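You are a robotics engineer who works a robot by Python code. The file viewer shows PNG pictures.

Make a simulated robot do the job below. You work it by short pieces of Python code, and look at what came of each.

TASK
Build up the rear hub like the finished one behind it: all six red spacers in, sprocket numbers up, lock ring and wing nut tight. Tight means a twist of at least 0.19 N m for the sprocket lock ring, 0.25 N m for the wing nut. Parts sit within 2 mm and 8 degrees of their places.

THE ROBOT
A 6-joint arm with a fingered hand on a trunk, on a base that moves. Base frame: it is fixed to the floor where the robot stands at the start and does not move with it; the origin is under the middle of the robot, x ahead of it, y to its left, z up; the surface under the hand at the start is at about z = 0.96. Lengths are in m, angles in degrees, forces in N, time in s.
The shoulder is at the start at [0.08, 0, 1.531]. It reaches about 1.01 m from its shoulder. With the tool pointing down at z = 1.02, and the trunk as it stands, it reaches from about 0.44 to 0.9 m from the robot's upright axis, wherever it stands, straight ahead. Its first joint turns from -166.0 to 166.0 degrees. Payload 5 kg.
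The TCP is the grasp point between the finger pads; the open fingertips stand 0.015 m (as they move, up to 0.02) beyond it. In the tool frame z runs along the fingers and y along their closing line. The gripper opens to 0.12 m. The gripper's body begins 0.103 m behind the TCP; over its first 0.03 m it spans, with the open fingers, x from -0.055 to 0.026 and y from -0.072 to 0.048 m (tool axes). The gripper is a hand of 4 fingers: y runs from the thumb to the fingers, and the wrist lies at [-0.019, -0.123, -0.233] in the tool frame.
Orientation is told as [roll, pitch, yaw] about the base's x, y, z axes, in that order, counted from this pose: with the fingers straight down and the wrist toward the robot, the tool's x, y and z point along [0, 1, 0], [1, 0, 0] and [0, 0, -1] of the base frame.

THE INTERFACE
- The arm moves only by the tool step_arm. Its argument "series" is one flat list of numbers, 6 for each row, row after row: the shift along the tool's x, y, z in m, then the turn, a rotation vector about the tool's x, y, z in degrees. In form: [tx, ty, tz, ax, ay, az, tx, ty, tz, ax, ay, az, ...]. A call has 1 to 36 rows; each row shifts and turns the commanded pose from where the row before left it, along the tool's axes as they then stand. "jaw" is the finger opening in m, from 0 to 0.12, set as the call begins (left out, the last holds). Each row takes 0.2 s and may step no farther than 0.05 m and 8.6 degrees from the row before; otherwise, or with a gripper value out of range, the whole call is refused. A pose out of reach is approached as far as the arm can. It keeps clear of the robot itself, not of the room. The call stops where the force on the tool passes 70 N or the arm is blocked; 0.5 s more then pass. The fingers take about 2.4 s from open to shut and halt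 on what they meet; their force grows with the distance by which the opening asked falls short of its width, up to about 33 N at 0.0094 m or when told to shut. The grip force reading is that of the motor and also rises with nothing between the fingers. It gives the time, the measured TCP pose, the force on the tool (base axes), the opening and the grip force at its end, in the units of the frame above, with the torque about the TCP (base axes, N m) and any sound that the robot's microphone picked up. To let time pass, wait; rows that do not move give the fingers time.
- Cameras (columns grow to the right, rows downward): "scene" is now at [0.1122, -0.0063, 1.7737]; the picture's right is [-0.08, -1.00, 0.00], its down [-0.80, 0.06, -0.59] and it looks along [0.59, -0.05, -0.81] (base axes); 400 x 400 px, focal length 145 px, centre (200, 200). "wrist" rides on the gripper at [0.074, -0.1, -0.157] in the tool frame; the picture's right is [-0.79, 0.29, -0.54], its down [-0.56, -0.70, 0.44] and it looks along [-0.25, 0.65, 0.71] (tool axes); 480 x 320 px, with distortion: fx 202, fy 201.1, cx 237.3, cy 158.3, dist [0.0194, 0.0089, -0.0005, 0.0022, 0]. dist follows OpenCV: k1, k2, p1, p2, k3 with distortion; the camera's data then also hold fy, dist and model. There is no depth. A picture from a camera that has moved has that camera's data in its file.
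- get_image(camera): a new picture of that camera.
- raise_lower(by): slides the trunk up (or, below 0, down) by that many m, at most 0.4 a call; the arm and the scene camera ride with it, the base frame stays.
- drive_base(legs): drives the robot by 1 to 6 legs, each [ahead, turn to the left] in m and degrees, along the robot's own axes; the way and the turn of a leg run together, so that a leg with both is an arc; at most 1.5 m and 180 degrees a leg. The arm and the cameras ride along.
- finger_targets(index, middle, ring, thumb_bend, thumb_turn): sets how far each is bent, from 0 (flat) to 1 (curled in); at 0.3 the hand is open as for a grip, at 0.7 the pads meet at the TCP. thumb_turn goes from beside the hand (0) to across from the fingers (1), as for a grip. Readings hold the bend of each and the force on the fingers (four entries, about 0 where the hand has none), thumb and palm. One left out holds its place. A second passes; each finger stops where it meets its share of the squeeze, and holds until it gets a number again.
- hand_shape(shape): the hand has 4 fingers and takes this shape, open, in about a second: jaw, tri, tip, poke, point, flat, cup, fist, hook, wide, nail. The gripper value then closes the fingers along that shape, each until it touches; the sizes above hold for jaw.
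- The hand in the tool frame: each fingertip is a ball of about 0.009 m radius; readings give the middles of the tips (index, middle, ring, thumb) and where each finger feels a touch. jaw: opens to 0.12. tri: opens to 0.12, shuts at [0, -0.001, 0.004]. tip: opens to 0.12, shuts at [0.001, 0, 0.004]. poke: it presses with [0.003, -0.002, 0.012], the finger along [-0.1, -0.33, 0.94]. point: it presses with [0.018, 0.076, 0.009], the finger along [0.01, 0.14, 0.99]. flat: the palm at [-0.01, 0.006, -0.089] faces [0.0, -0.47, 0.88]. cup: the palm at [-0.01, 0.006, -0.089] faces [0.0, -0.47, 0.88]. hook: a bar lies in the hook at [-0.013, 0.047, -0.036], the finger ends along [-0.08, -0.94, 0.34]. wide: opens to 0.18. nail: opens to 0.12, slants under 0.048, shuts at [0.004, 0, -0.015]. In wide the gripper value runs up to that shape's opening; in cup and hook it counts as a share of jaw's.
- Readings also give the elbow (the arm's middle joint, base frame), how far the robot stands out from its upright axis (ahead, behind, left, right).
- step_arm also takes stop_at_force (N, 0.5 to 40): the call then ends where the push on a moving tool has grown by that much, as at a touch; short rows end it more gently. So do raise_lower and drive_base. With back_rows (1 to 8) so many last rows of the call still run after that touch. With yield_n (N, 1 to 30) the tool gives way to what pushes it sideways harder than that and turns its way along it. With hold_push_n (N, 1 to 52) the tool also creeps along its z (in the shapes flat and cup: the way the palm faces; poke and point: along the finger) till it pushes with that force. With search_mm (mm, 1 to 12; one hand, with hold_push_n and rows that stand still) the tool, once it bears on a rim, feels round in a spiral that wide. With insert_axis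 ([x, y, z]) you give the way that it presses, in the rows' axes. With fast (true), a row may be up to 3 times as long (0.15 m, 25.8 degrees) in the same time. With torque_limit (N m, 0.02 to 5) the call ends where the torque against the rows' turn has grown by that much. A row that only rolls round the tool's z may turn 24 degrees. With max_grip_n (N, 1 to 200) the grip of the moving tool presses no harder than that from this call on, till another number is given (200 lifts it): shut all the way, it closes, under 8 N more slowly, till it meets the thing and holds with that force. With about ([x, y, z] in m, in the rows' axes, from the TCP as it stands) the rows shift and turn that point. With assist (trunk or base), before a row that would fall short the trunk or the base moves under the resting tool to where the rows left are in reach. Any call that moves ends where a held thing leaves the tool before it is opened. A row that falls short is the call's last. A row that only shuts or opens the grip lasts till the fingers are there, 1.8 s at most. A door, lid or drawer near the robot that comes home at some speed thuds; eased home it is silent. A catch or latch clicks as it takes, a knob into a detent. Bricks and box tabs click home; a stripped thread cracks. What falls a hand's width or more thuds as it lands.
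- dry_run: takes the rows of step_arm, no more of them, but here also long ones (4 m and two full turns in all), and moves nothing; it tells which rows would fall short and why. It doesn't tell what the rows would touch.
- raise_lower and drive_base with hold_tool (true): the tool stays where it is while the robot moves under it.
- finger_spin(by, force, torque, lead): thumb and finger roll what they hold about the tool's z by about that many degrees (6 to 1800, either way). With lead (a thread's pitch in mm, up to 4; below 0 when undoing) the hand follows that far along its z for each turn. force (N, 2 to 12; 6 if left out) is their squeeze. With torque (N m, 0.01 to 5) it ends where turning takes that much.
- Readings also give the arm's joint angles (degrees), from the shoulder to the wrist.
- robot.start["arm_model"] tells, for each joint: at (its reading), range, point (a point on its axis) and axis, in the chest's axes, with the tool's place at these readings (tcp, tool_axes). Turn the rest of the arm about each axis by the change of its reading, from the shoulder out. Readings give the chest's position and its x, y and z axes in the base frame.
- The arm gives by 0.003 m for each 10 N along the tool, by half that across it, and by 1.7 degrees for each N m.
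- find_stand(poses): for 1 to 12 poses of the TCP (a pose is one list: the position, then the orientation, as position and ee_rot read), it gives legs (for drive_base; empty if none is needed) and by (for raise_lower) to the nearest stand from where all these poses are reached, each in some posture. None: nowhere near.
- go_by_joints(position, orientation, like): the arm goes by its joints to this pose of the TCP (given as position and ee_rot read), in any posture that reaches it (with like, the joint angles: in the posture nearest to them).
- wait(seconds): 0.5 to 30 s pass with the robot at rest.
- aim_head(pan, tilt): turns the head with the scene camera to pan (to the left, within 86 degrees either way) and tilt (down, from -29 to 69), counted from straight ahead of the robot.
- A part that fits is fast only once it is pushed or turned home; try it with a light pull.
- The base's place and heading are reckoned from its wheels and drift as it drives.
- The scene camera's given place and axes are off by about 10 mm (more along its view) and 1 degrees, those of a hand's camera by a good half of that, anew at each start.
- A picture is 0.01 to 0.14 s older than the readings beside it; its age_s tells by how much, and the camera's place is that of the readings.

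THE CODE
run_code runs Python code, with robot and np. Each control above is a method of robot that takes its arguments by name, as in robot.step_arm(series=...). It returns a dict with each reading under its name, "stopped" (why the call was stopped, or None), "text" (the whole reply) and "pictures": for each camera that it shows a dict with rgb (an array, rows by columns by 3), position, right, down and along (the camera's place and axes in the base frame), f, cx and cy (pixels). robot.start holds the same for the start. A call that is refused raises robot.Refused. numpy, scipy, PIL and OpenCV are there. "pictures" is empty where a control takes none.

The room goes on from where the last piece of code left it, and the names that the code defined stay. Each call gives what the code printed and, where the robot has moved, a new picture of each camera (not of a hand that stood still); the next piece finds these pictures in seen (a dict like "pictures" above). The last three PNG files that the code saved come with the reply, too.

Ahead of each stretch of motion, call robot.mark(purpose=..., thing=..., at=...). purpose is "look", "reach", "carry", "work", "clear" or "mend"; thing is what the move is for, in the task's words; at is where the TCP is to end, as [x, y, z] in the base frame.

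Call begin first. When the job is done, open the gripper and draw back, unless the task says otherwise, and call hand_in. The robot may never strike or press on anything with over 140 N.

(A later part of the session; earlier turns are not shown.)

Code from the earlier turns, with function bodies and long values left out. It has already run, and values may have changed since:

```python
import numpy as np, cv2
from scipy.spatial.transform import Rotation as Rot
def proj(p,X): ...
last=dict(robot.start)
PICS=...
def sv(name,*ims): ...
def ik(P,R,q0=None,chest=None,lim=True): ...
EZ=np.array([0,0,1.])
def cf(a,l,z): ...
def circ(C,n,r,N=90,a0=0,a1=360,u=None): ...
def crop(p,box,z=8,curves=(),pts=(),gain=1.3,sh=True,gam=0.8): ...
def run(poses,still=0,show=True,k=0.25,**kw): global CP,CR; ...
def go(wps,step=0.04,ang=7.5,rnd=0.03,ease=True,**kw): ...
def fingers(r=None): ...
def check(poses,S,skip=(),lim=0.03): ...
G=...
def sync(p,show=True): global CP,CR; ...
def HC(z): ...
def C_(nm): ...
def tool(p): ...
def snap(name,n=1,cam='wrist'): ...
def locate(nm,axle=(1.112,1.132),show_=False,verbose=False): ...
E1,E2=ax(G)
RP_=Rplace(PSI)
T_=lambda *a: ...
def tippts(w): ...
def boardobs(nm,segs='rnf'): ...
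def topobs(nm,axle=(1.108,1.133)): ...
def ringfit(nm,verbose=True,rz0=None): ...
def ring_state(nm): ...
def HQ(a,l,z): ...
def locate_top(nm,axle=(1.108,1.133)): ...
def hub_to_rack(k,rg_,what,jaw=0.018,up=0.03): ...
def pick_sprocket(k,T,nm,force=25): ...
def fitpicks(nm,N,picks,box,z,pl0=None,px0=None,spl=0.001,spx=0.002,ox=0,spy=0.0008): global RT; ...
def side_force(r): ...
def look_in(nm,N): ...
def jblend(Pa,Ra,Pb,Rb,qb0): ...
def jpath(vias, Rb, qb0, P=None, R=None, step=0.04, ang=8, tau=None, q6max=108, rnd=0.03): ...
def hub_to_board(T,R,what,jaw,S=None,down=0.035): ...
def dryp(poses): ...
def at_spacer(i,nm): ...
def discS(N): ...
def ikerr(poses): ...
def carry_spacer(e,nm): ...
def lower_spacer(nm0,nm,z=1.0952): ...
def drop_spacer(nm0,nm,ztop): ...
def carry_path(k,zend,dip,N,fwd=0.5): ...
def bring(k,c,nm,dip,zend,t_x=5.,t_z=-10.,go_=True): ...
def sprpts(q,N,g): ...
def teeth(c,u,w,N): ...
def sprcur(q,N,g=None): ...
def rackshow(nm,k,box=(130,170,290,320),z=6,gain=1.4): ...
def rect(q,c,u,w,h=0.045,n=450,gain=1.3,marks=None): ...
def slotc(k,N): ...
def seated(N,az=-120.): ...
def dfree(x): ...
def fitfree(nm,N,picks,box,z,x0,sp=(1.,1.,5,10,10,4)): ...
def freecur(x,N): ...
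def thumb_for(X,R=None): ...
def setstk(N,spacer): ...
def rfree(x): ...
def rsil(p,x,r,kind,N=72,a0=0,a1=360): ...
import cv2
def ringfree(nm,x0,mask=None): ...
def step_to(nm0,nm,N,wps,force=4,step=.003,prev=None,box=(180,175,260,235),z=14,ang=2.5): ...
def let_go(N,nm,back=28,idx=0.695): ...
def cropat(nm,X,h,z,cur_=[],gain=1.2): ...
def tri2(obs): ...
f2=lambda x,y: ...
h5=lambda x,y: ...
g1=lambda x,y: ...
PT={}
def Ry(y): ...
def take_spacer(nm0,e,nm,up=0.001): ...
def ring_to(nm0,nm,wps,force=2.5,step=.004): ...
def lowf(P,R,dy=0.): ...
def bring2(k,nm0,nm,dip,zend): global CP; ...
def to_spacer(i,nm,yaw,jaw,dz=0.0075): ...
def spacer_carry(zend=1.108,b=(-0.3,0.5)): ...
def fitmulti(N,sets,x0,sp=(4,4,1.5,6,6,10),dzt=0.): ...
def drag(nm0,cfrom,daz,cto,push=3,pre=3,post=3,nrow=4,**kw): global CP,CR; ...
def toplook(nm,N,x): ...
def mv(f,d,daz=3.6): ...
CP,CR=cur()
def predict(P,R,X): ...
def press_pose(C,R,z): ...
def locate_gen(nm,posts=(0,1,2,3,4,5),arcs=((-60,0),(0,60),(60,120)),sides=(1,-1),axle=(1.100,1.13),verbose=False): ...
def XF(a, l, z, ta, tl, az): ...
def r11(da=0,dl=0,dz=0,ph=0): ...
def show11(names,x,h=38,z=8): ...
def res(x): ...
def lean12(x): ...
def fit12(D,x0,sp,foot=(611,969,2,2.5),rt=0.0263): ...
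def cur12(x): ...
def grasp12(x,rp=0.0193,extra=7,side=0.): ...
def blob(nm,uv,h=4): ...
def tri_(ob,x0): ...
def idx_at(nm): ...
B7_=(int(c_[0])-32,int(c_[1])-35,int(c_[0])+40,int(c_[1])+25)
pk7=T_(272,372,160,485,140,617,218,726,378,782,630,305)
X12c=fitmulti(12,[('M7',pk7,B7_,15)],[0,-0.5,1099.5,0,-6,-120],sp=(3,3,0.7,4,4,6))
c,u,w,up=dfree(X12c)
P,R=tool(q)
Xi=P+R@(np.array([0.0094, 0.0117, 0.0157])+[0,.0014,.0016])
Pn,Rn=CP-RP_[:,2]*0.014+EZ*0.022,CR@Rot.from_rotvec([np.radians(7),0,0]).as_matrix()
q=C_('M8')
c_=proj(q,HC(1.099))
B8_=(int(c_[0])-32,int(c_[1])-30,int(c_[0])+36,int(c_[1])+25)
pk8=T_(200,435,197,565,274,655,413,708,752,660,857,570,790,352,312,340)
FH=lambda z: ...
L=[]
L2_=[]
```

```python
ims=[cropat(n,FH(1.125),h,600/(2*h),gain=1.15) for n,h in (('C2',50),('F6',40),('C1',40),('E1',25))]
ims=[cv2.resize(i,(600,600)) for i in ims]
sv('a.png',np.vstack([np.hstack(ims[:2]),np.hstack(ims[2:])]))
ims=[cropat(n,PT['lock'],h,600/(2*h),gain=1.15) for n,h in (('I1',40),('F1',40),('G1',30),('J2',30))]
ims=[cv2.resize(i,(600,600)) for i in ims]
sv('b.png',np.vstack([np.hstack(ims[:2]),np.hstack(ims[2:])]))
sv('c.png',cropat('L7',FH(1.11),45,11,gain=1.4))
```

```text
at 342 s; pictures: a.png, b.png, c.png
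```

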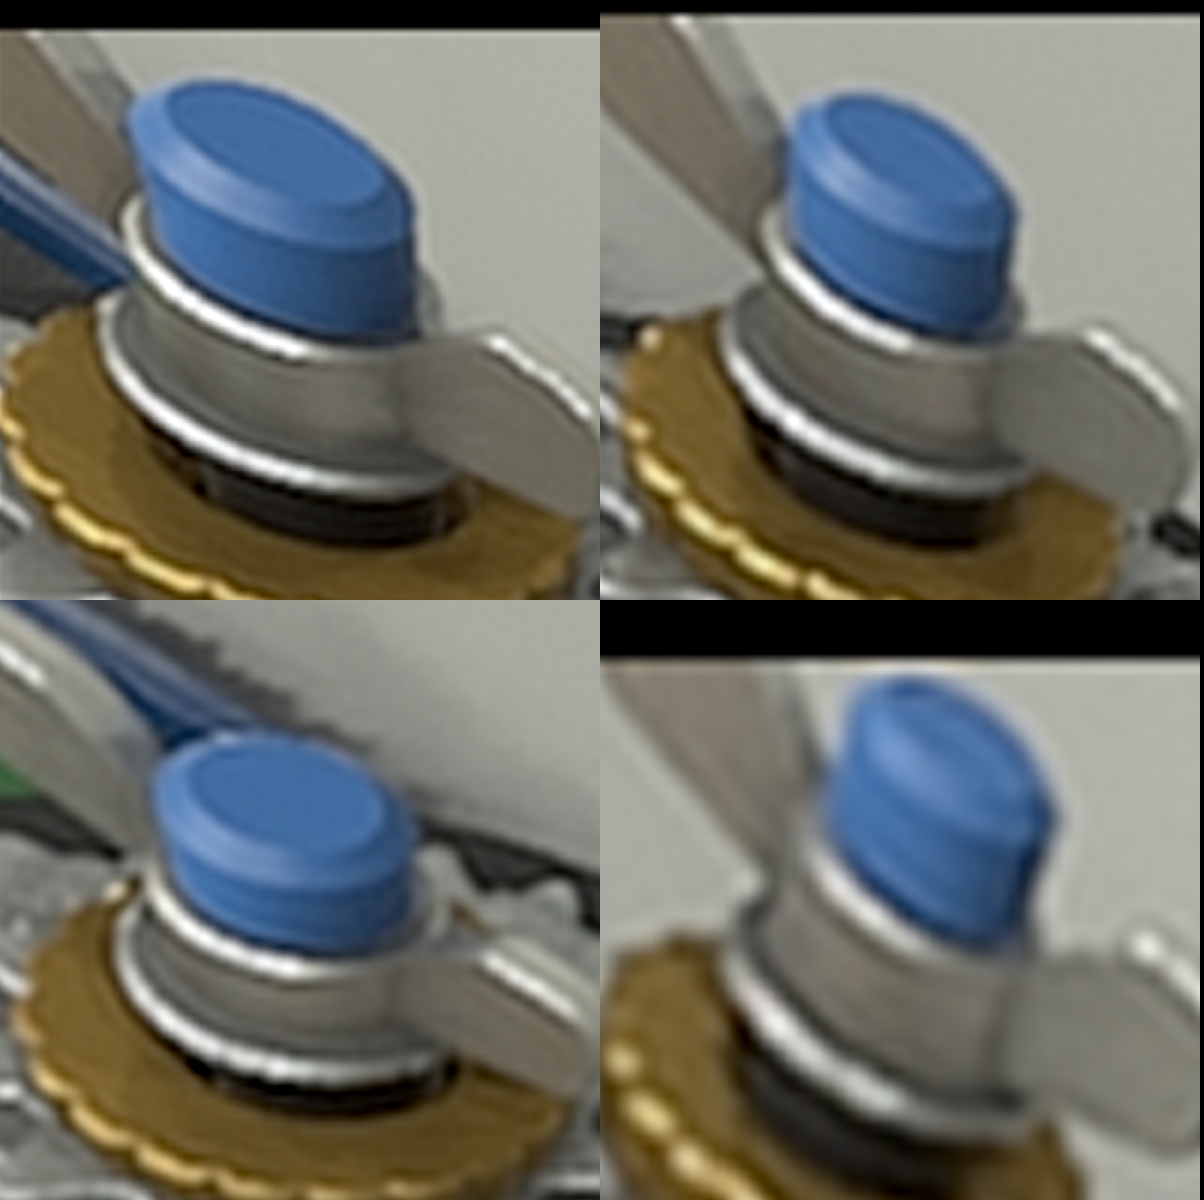

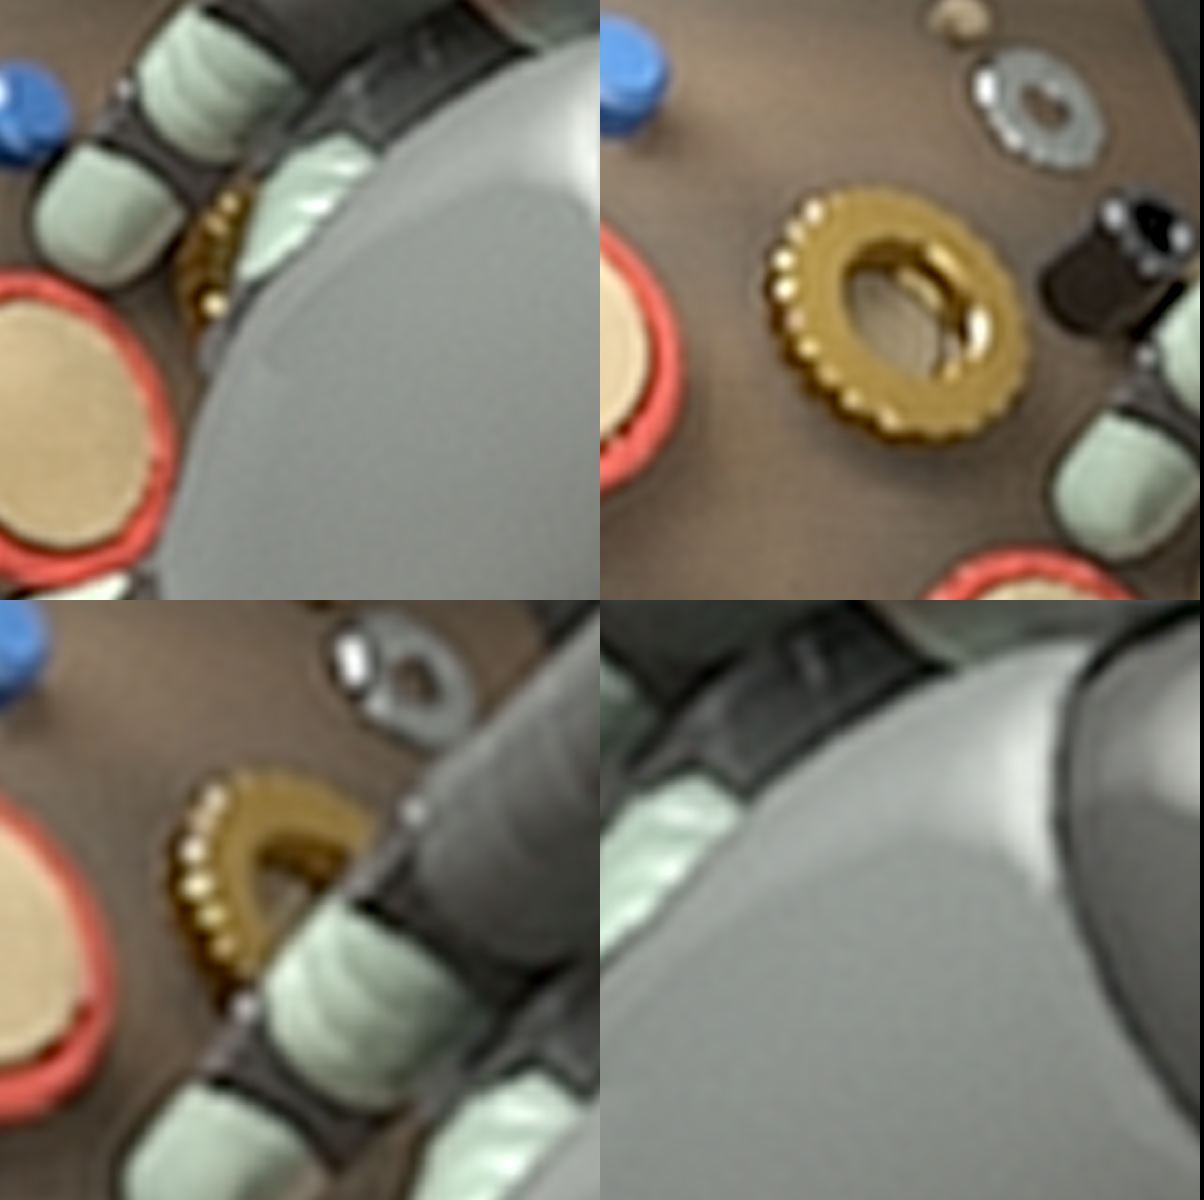

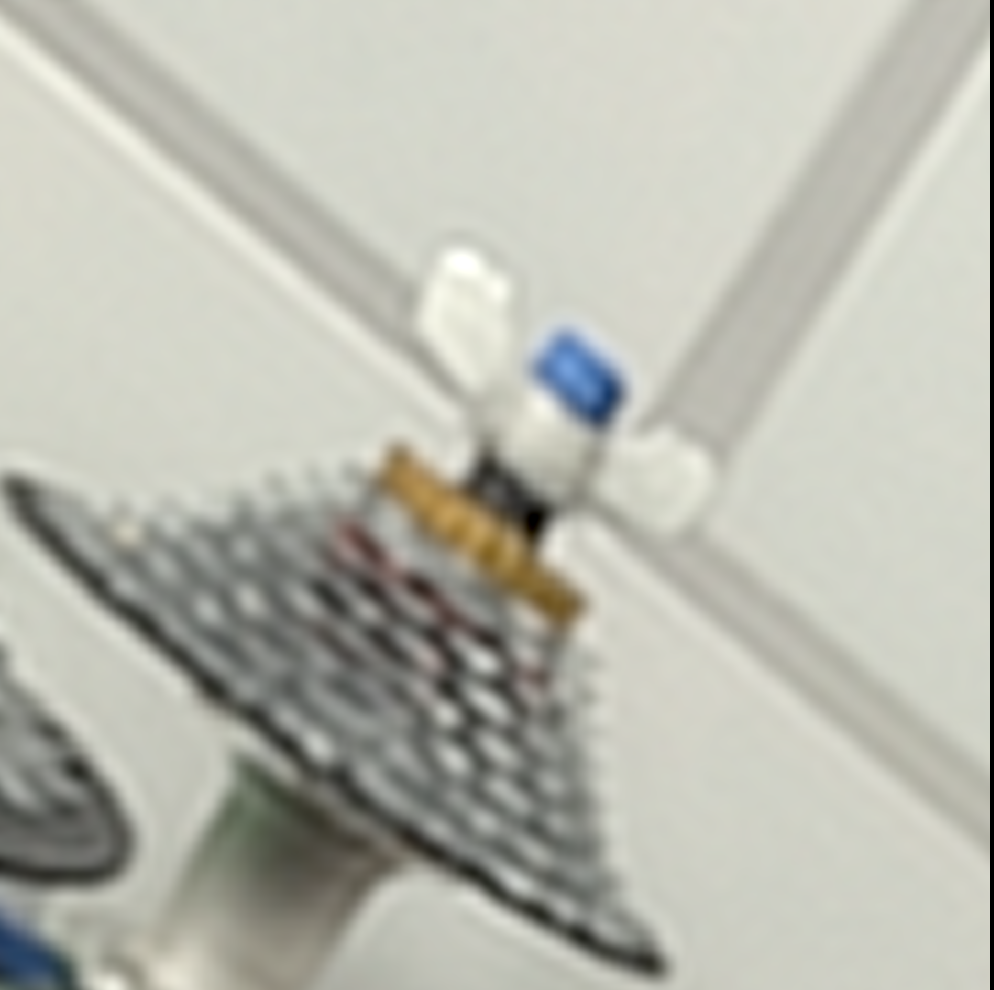

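```python
def fin_ov(n,h,z,items,zc=1.117):
    return cropat(n,FH(zc),h,z,[circ(FH(zz),EZ,rr,60) for rr,zz in items],gain=1.15)
items=[(0.022,1.1065),(0.022,1.0995),(0.0115,1.117),(0.0095,1.1285),(0.0075,1.139)]
ims=[cv2.resize(fin_ov(n,h,600/(2*h),items),(600,600)) for n,h in (('F6',62),('C1',55),('E1',40),('L8',24))]
sv('a.png',np.vstack([np.hstack(ims[:2]),np.hstack(ims[2:])]))
ims=[cv2.resize(fin_ov(n,h,600/(2*h),items),(600,600)) for n,h in (('M1',45),('K6',30),('L1',35),('L7',24))]
sv('b.png',np.vstack([np.hstack(ims[:2]),np.hstack(ims[2:])]))
```

```text
at 342 s; pictures: a.png, b.png
```

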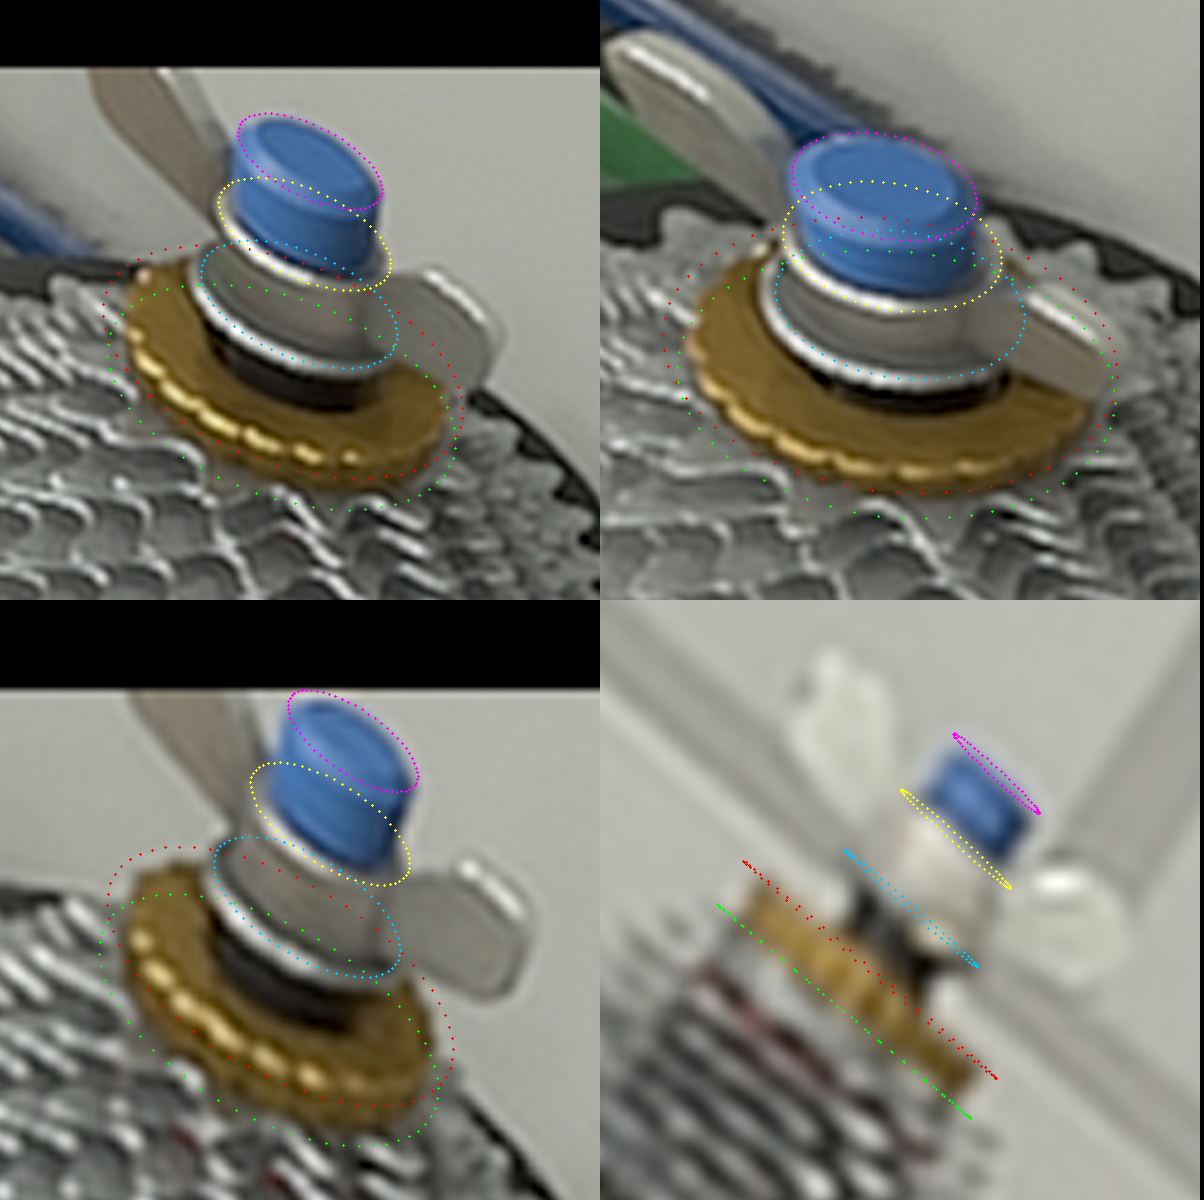

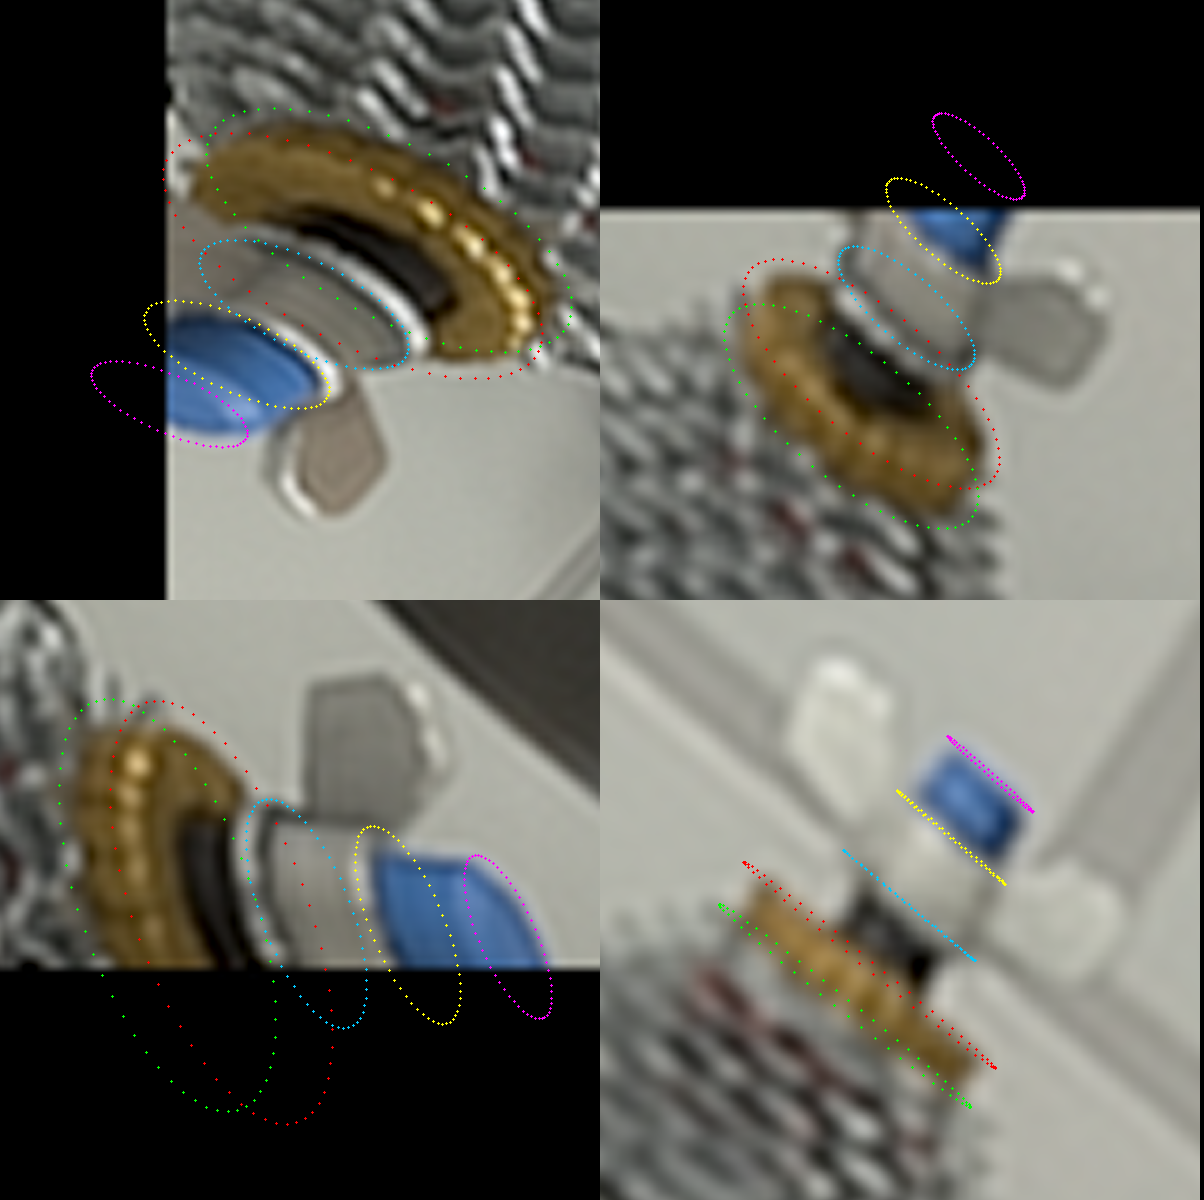

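```python
def c12cur(x,th=0.0053):
    c,u,w,up=dfree(x);cu,lo=freecur(x,12);return cu+[circ(HC(1.0975),EZ,.0135,50)]
B9_=(B8_[0]+8,B8_[1]+12,B8_[2]-10,B8_[3]-6)
ims=[]
for nm,Bx in (('M8',B9_),):
    for x in ([0,0,1098.3,0,0,-121],[0,0,1100.1,0,-5.9,-121]):
        ims.append(crop(C_(nm),Bx,12,c12cur(x),gain=0.95))
B97=(B7_[0]+6,B7_[1]+16,B7_[0]+56,B7_[1]+53)
for x in ([0,0,1098.3,0,0,-121],[0,0,1100.1,0,-5.9,-121]):
    ims.append(crop(C_('M7'),B97,12,c12cur(x),gain=0.95))
sv('a.png',np.vstack([np.hstack(ims[:2]),np.hstack(ims[2:])]))
ims=[crop(C_('M8'),(B8_[0]-20,B8_[1]-20,B8_[2]+10,B8_[3]+20),11,[seated(28)[0],circ(HC(1.137),EZ,.0048,30),circ(HC(1.0633),EZ,.0658,90)],gain=1.0)]
sv('b.png',ims[0])
```

```text
at 342 s; pictures: a.png, b.png
```

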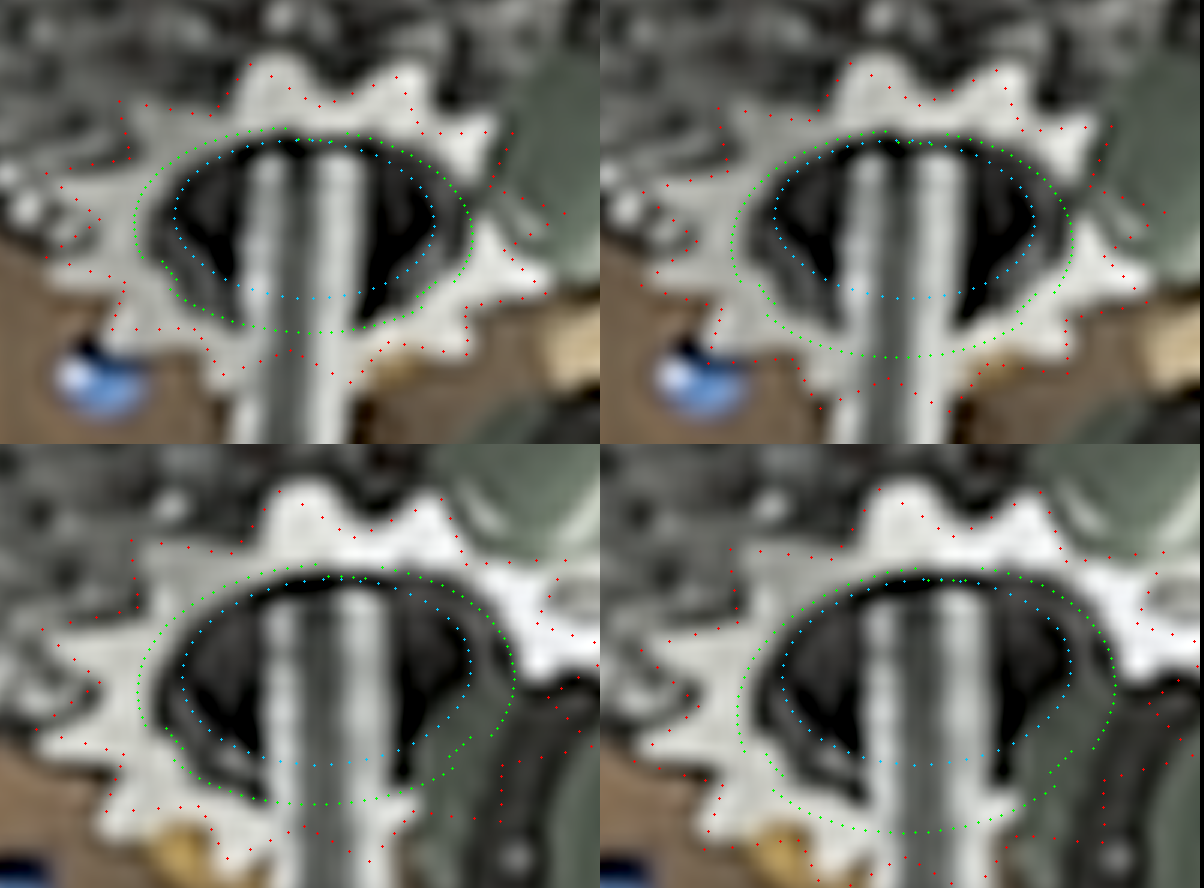

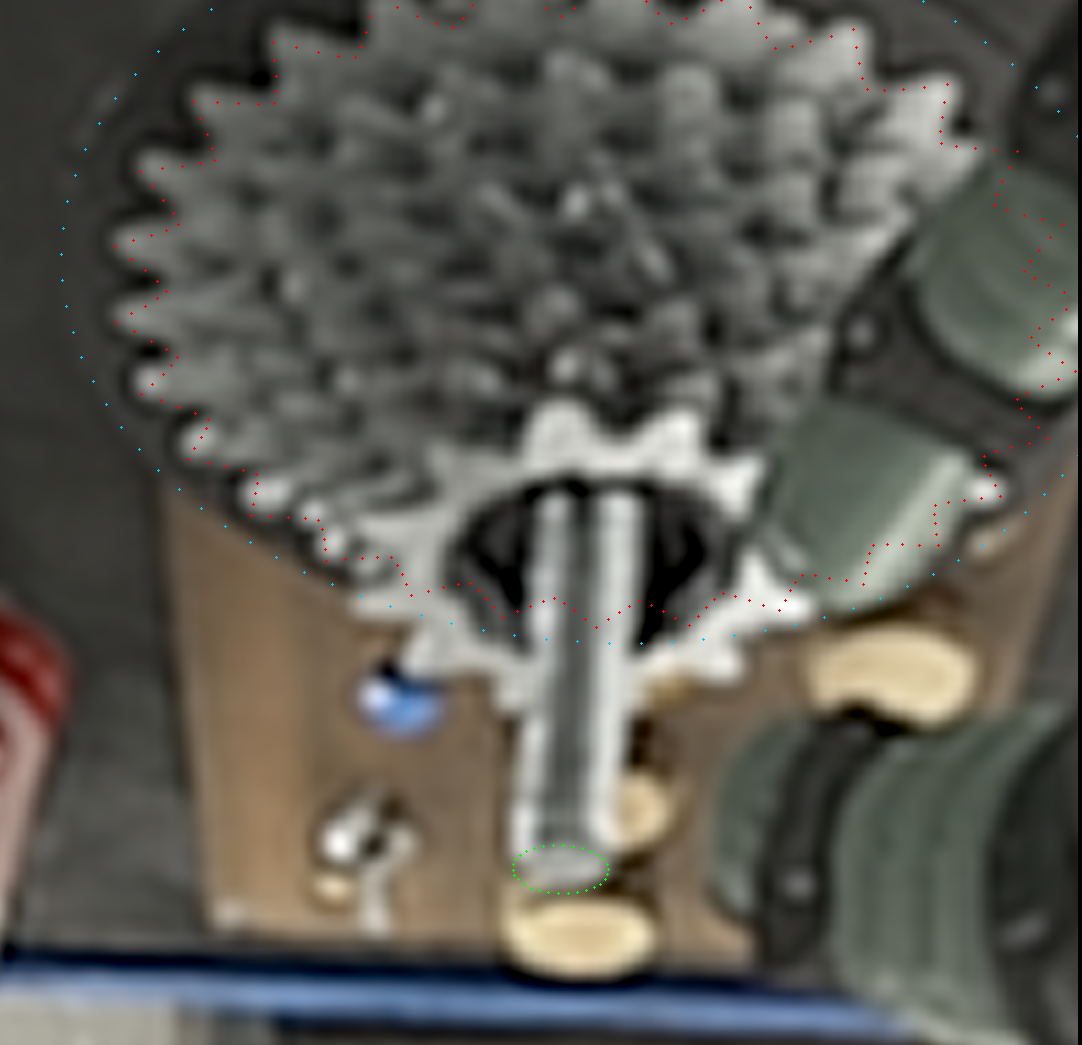

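```python
LK=cf(0.6433,0.2949,0.9787)
for yaw,z,pp in ((-40,1.02,LK),(-40,1.07,LK),(0,1.07,LK),(-20,1.10,cf(.63,.23,0)),(0,1.16,cf(.62,.16,0)),(0,1.16,HC(0)),(-40,1.16,HC(0))):
    P=np.r_[pp[:2],z];print(yaw,z,predict(P,Ry(yaw),HC(1.10)),ik(P,Ry(yaw),np.array([-20,25,0,85,-30,-90,40.]))[0].round(0))
sv('a.png',crop(C_('I1a'),(0,0,480,320),2.3,gain=1.1))
```

```text
-40 1.02 [391. 157.] [-18.  28.   0.  74. -36. -92.  71.]
-40 1.07 [353. 172.] [-18.  30.   0.  80. -36. -98.  67.]
0 1.07 [392. 277.] [-12.  21.   0.  94. -17. -82.  27.]
-20 1.1 [320. 205.] [-10.  20.   0. 101. -27. -94.  39.]
0 1.16 [254. 217.] [  3.  18.   0. 116.  -9. -98.  11.]
0 1.16 [212. 216.] [ 10.  21.   0. 112.  -4. -96.   5.]
-40 1.16 [212. 216.] [   1.   24.    0.  106.  -32. -105.   42.]
at 342 s; pictures: a.png
```

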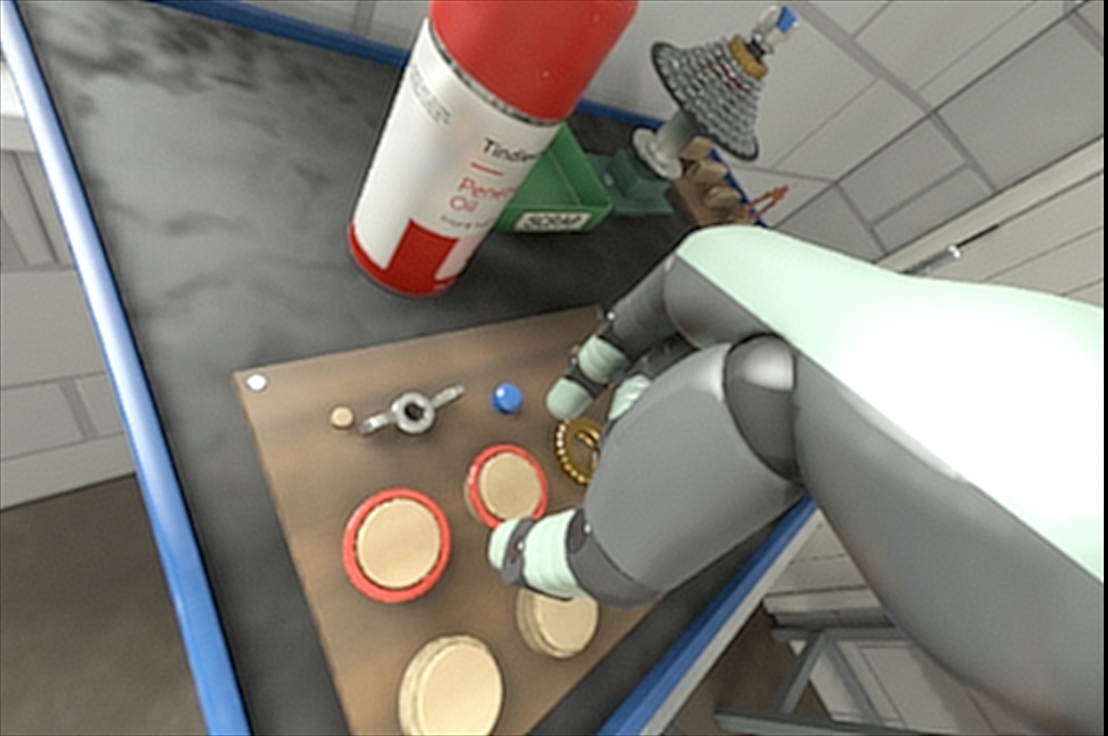

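```python
sync(PICS['M8']);setstk(12,False)
Rt=Ry(35);Pt=press_pose(HC(0),Rt,1.160)[0]
poses=jpath([CP+EZ*0.022-RP_[:,2]*0.002,(CP+Pt)/2*[1,1,0]+EZ*1.172,Pt],Rt,[16,22,0,110,20,-100,-28],tau=[.15,.6,1],q6max=111,ang=8)
check(poses,tippts(0.027));e,mq=ikerr(poses);print(e,mq)
if e<0.5 and mq<114.3:
    robot.mark(purpose='reach',thing='12 tooth sprocket',at=list(Pt-EZ*0.044))
    r=run(poses,jaw=0.027);fingers()
    snap('N1',16);q=C_('N1')
    sv('b.png',crop(q,(0,0,480,320),2.3,[circ(HC(1.0633),EZ,.066,90),circ(HC(1.137),EZ,.005,20)],gain=1.1))
```

```text
cam-pose minus cmd [-0.19  0.98 -0.02] [-0.13 -0.03  0.16]
rows 23 near: {'hub': (0.02, 22), 'stack': (0.025, 0)} ik err 0.0 q end [ 19.  24.   0. 107.  21. -99. -27.] max dq [1. 1. 0. 1. 1. 2. 7.]
4.777975059446625e-13 112.78845433699125
t 347.1 cf [0.6518 0.1023 1.16  ] rpy [0.1, 0.2, 17.3] err mm [ 1.7 -0.9  0. ] [0.  0.2 0.1] F [0.3, -0.1, -0.6] T [0.01, 0.02, 0.0] w 0.0279 g 0.0 stop: None
   bend: [0.6, 0.93, 0.95, 0.61, 1.0]
   finger forces: [0.0, 0.0, 0.0, 0.0, 0.0, 0.1]
   fingertips: [[0.0006, 0.0221, 0.0049], [-0.0106, -0.0038, -0.0563], [-0.033, -0.0072, -0.0648], [0.0001, -0.0231, 0.0023]]
   joint angles: [18.9, 24.3, 0.0, 106.2, 21.0, -98.7, -26.9]
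at 347 s; pictures: scene, wrist, b.png
```

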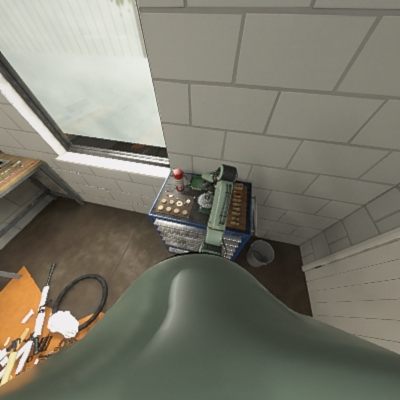

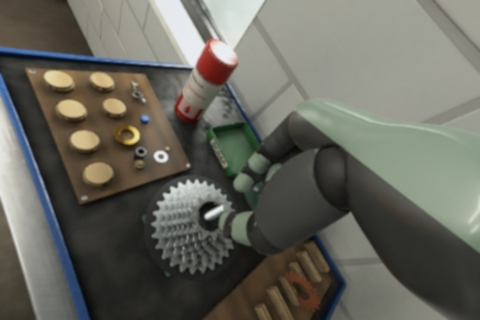

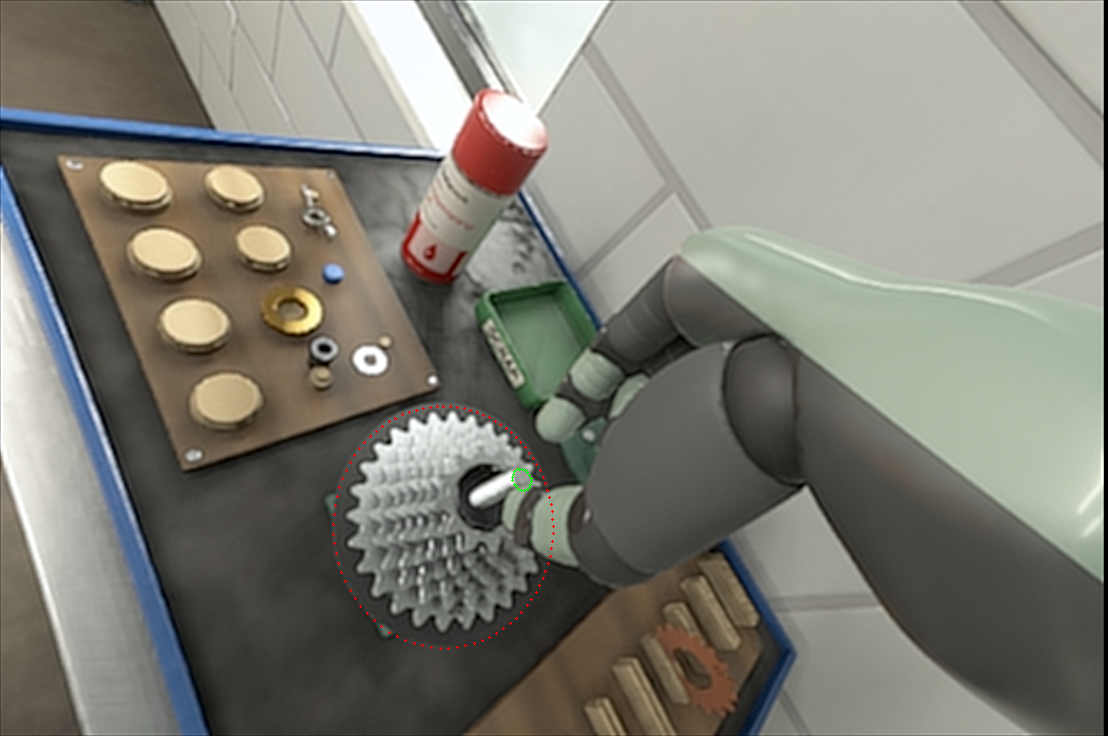

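```python
locate_gen('N1',sides=(-1,),axle=(1.10,1.128),arcs=((-120,-60),(-60,0),(0,60),(60,120)),verbose=True);q=C_('N1')
c_=proj(q,HC(1.099));BN=(int(c_[0])-24,int(c_[1])-26,int(c_[0])+22,int(c_[1])+24)
ims=[crop(q,BN,13,gain=0.85,gam=1.2),crop(q,BN,13,c12cur([0,0,1098.3,0,0,-121]),gain=0.85,gam=1.2),crop(q,BN,13,c12cur([0,0,1099.6,-2.7,-4.3,-121.5]),gain=0.85,gam=1.2),crop(q,BN,13,[seated(13)[0],circ(HC(1.137),EZ,.0048,30)],gain=0.85,gam=1.2)]
sv('a.png',np.vstack([np.hstack(ims[:2]),np.hstack(ims[2:])]))
```

```text
cost 33.5 
N1 [ 0.28 -1.04 -1.77] [-0.098  0.059  0.012]
[('N1', -0.1, 0.26), ('N1', -0.59, 0.22), ('N1', -0.09, 0.54), ('N1', 0.12, 0.66), ('N1', -0.47, 1.24), ('N1', -0.5, 0.48), ('N1', -0.38, 0.23), ('N1', -0.27, 0.35), ('N1', -0.22, 0.22), ('N1', -0.28, 0.18), ('N1', -0.35, 0.43)]
N1 pose corr [ 0.28 -1.04 -1.77] [-0.1   0.06  0.01]
at 347 s; pictures: a.png
```

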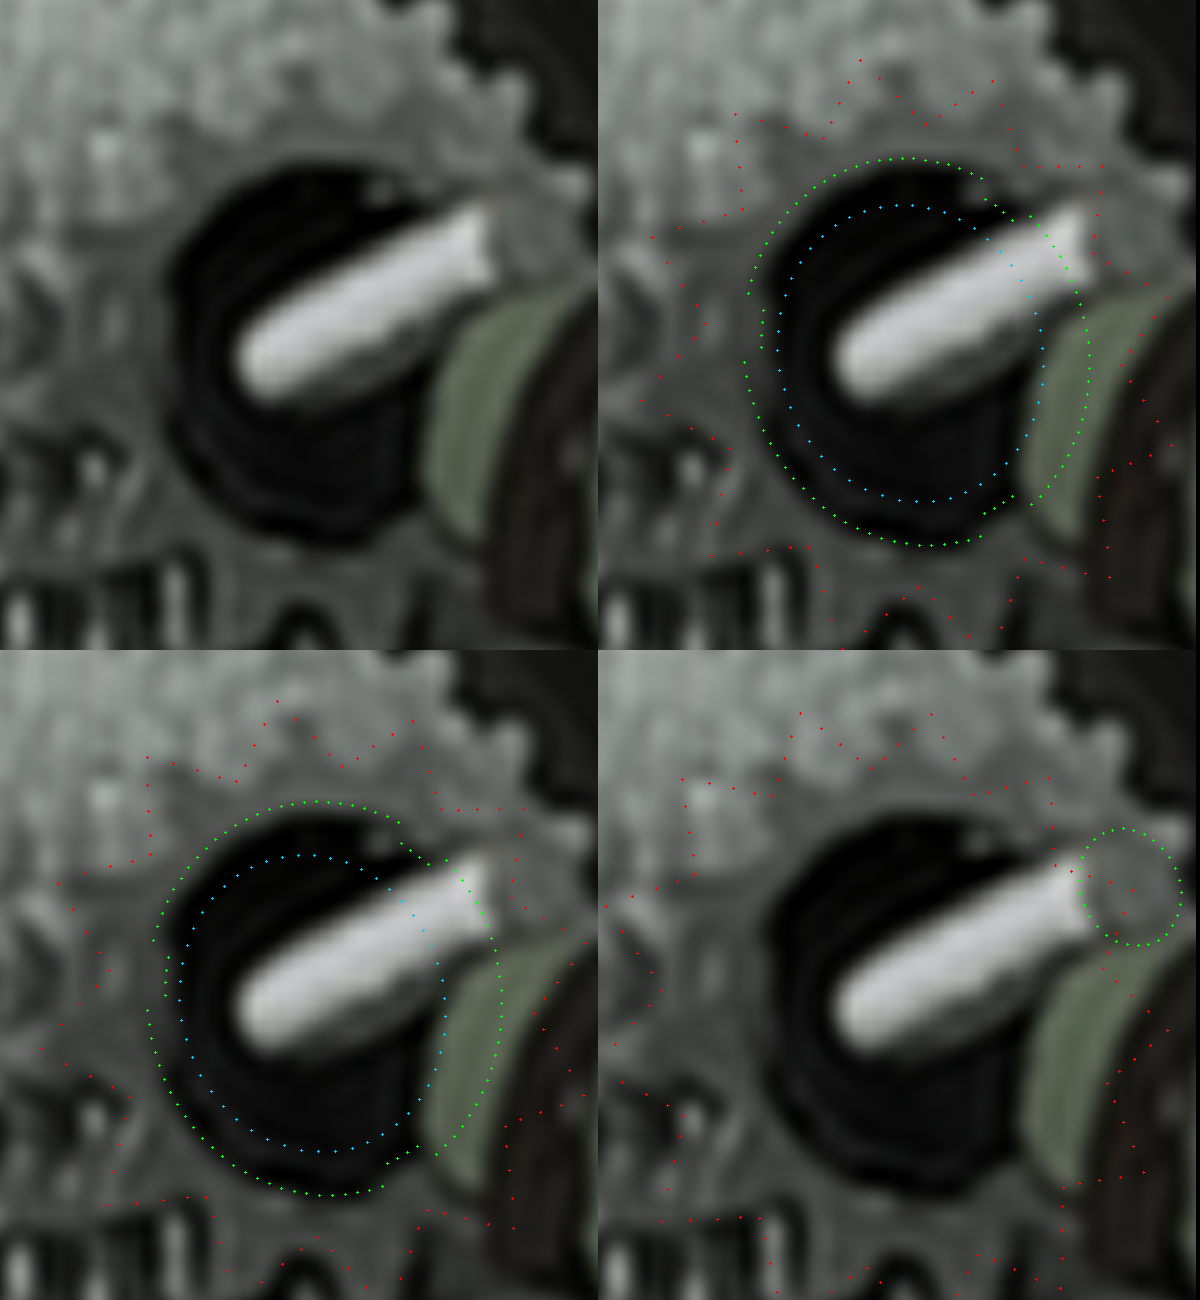

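```python
sync(PICS['N1'])
Pp=press_pose(HC(0),Rt,1.124)[0]
r=go([(Pp,Rt)],step=0.02)
robot.mark(purpose='work',thing='12 tooth sprocket',at=list(Pp-EZ*0.009))
r=go([(CP-EZ*0.013,CR)],step=0.002,ease=False,stop_at_force=3);fingers()
snap('N2',16);locate_gen('N2',sides=(-1,),axle=(1.10,1.118),arcs=((-120,-60),(-60,0),(0,60),(60,120)));q=C_('N2');P,R=tool(q)
print('TCP',(P-HC(P[2]))@np.c_[E1,E2]*1000,P[2].round(4))
for t in last.get('touch') or []:
    if t is not None: X_=P+R@np.array(t);print('touch',((X_-HC(X_[2]))@np.c_[E1,E2]*1000).round(1),(X_[2]-0.0021).round(4))
c_=proj(q,HC(1.099));BN=(int(c_[0])-32,int(c_[1])-32,int(c_[0])+28,int(c_[1])+28)
sv('a.png',np.hstack([crop(q,BN,10,gain=0.95),crop(q,BN,10,c12cur([0,0,1098.3,0,0,-121]),gain=0.95)]))
```

```text
cam-pose minus cmd [ 1.25 -1.63 -0.62] [0.02 0.2  0.12]
t 348.2 cf [0.6493 0.1035 1.1252] rpy [0.0, -0.2, 17.2] err mm [-0.4  1.   1.2] [ 0.1 -0.2  0. ] F [1.1, 0.5, -0.5] T [0.0, -0.02, -0.01] w 0.0279 g 0.1 stop: None
t 349.7 cf [0.6488 0.1026 1.1197] rpy [0.0, -0.3, 17.2] err mm [-1.   0.1  8.4] [ 0.1 -0.2  0. ] F [0.1, 0.1, 0.1] T [-0.01, -0.02, -0.02] w 0.0265 g 0.1 stop: stopped in row 5: the force on the tool changed by as much as was asked; the commanded pose now lies on the row's line, as far along as the tool got
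   bend: [0.6, 0.93, 0.95, 0.62, 1.0]
   finger forces: [0.5, 0.0, 0.0, 0.0, 0.1, 0.0]
   fingertips: [[0.0006, 0.0221, 0.0049], [-0.0106, -0.0038, -0.0563], [-0.033, -0.0072, -0.0648], [0.0001, -0.0239, 0.0049]]
   touch: [[-0.0024, 0.0246, 0.0147], -, -, -]
   joint angles: [18.8, 20.7, 0.0, 103.9, 20.9, -92.8, -29.0]
N2 pose corr [-0.66 -0.24 -1.38] [0.05 0.06 0.04]
TCP [-1.8223 -0.955 ] 1.1185
touch [19.7 11.2] 1.1018
at 350 s; pictures: scene, wrist, a.png
```

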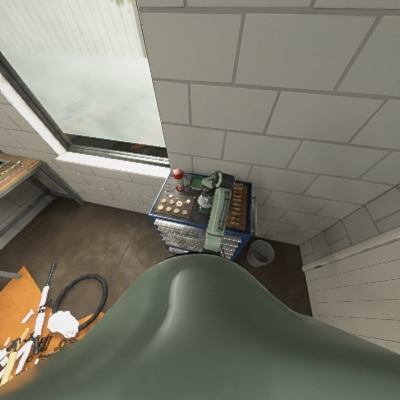

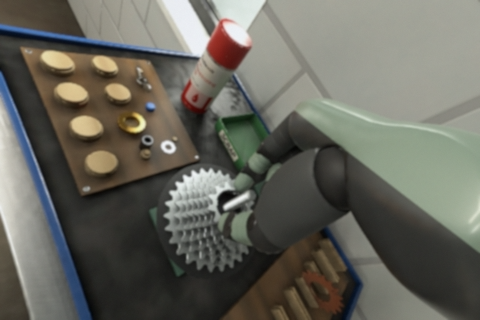

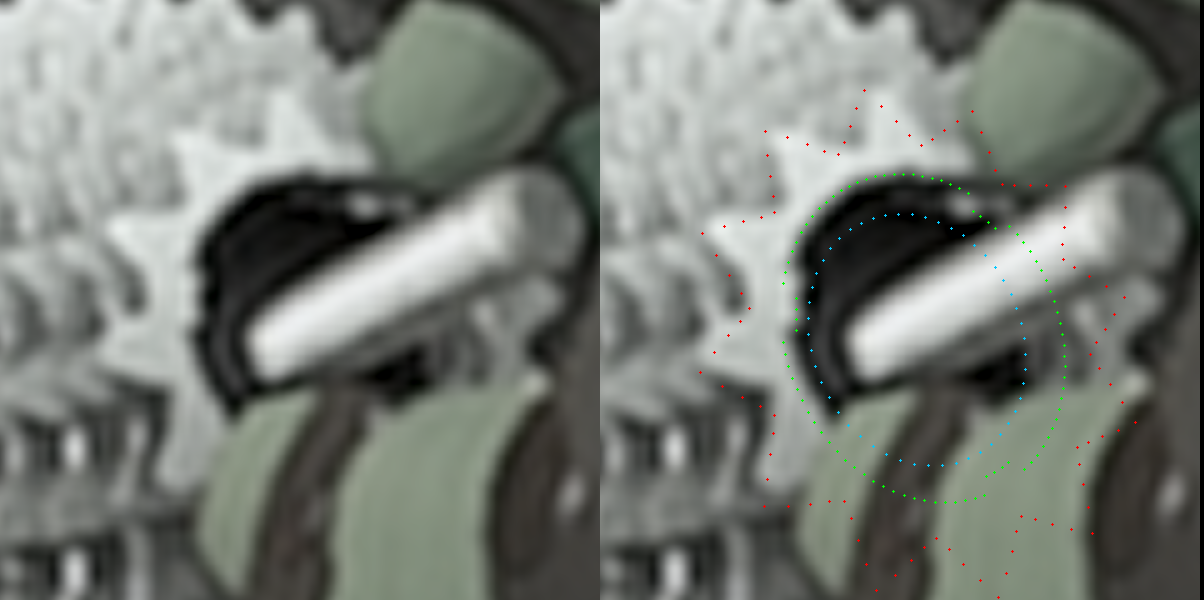

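```python
a35=np.radians(40)
r=drag('N2',HQ(0,0,1.1),5.0,HQ(0.8*np.cos(a35),0.8*np.sin(a35),1.1),push=3,pre=3,post=4,nrow=6)
snap('N3',16);locate_gen('N3',sides=(-1,),axle=(1.10,1.118),arcs=((-120,-60),(-60,0),(0,60),(60,120)));q=C_('N3');P,R=tool(q)
print('TCP',(P-HC(P[2]))@np.c_[E1,E2]*1000,P[2].round(4))
for t in last.get('touch') or []:
    if t is not None: X_=P+R@np.array(t);print('touch',((X_-HC(X_[2]))@np.c_[E1,E2]*1000).round(1),(X_[2]-0.0021).round(4))
c_=proj(q,HC(1.099));BN=(int(c_[0])-32,int(c_[1])-32,int(c_[0])+28,int(c_[1])+28)
sv('a.png',np.hstack([crop(q,BN,10,gain=0.95),crop(q,BN,10,c12cur([0,0,1098.3,0,0,-120]),gain=0.95)]))
```

```text
cam-pose minus cmd [ 0.18 -0.32 -1.2 ] [-0.03  0.08  0.03]
t 352.8 cf [0.6496 0.1023 1.1146] rpy [-0.2, -0.3, 22.2] err mm [-0.3 -0.3 -3.9] [-0.1 -0.2 -0. ] F [0.3, -1.5, 2.5] T [-0.03, 0.08, 0.03] w 0.0257 g 0.8 stop: None
clock: 352.8
position: [0.6498, -0.1012, 1.1146]
ee_rot: [-0.2, -0.3, 22.2]
ft_force: [0.3, -1.5, 2.5]
mean force: [0.46, -0.51, 2.68]
ft_torque: [-0.03, 0.08, 0.03]
width: 0.0257
gripper_force: 0.8
shape: tip
bend: [0.59, 0.97, 0.99, 0.62, 1.0]
finger forces: [2.3, 0.0, 0.0, 0.0, 4.6, 0.1]
fingerti
   bend: [0.59, 0.97, 0.99, 0.62, 1.0]
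   finger forces: [2.3, 0.0, 0.0, 0.0, 4.6, 0.1]
   fingertips: [[0.0019, 0.0226, 0.0058], [-0.011, -0.0051, -0.0632], [-0.0329, -0.0061, -0.072], [-0.0006, -0.0232, 0.0041]]
   touch: [[-0.0036, 0.0251, 0.0141], -, -, [0.0019, -0.0278, 0.0149]]
   joint angles: [19.7, 21.5, 0.0, 101.8, 23.8, -93.2, -34.0]
N3 pose corr [ 0.4  -0.58 -1.73] [-0.09  0.02 -0.  ]
TCP [-0.3039 -1.3954] 1.114
touch [21.4 12. ] 1.098
touch [-22.8 -17.8] 1.0968
at 353 s; pictures: scene, wrist, a.png
```

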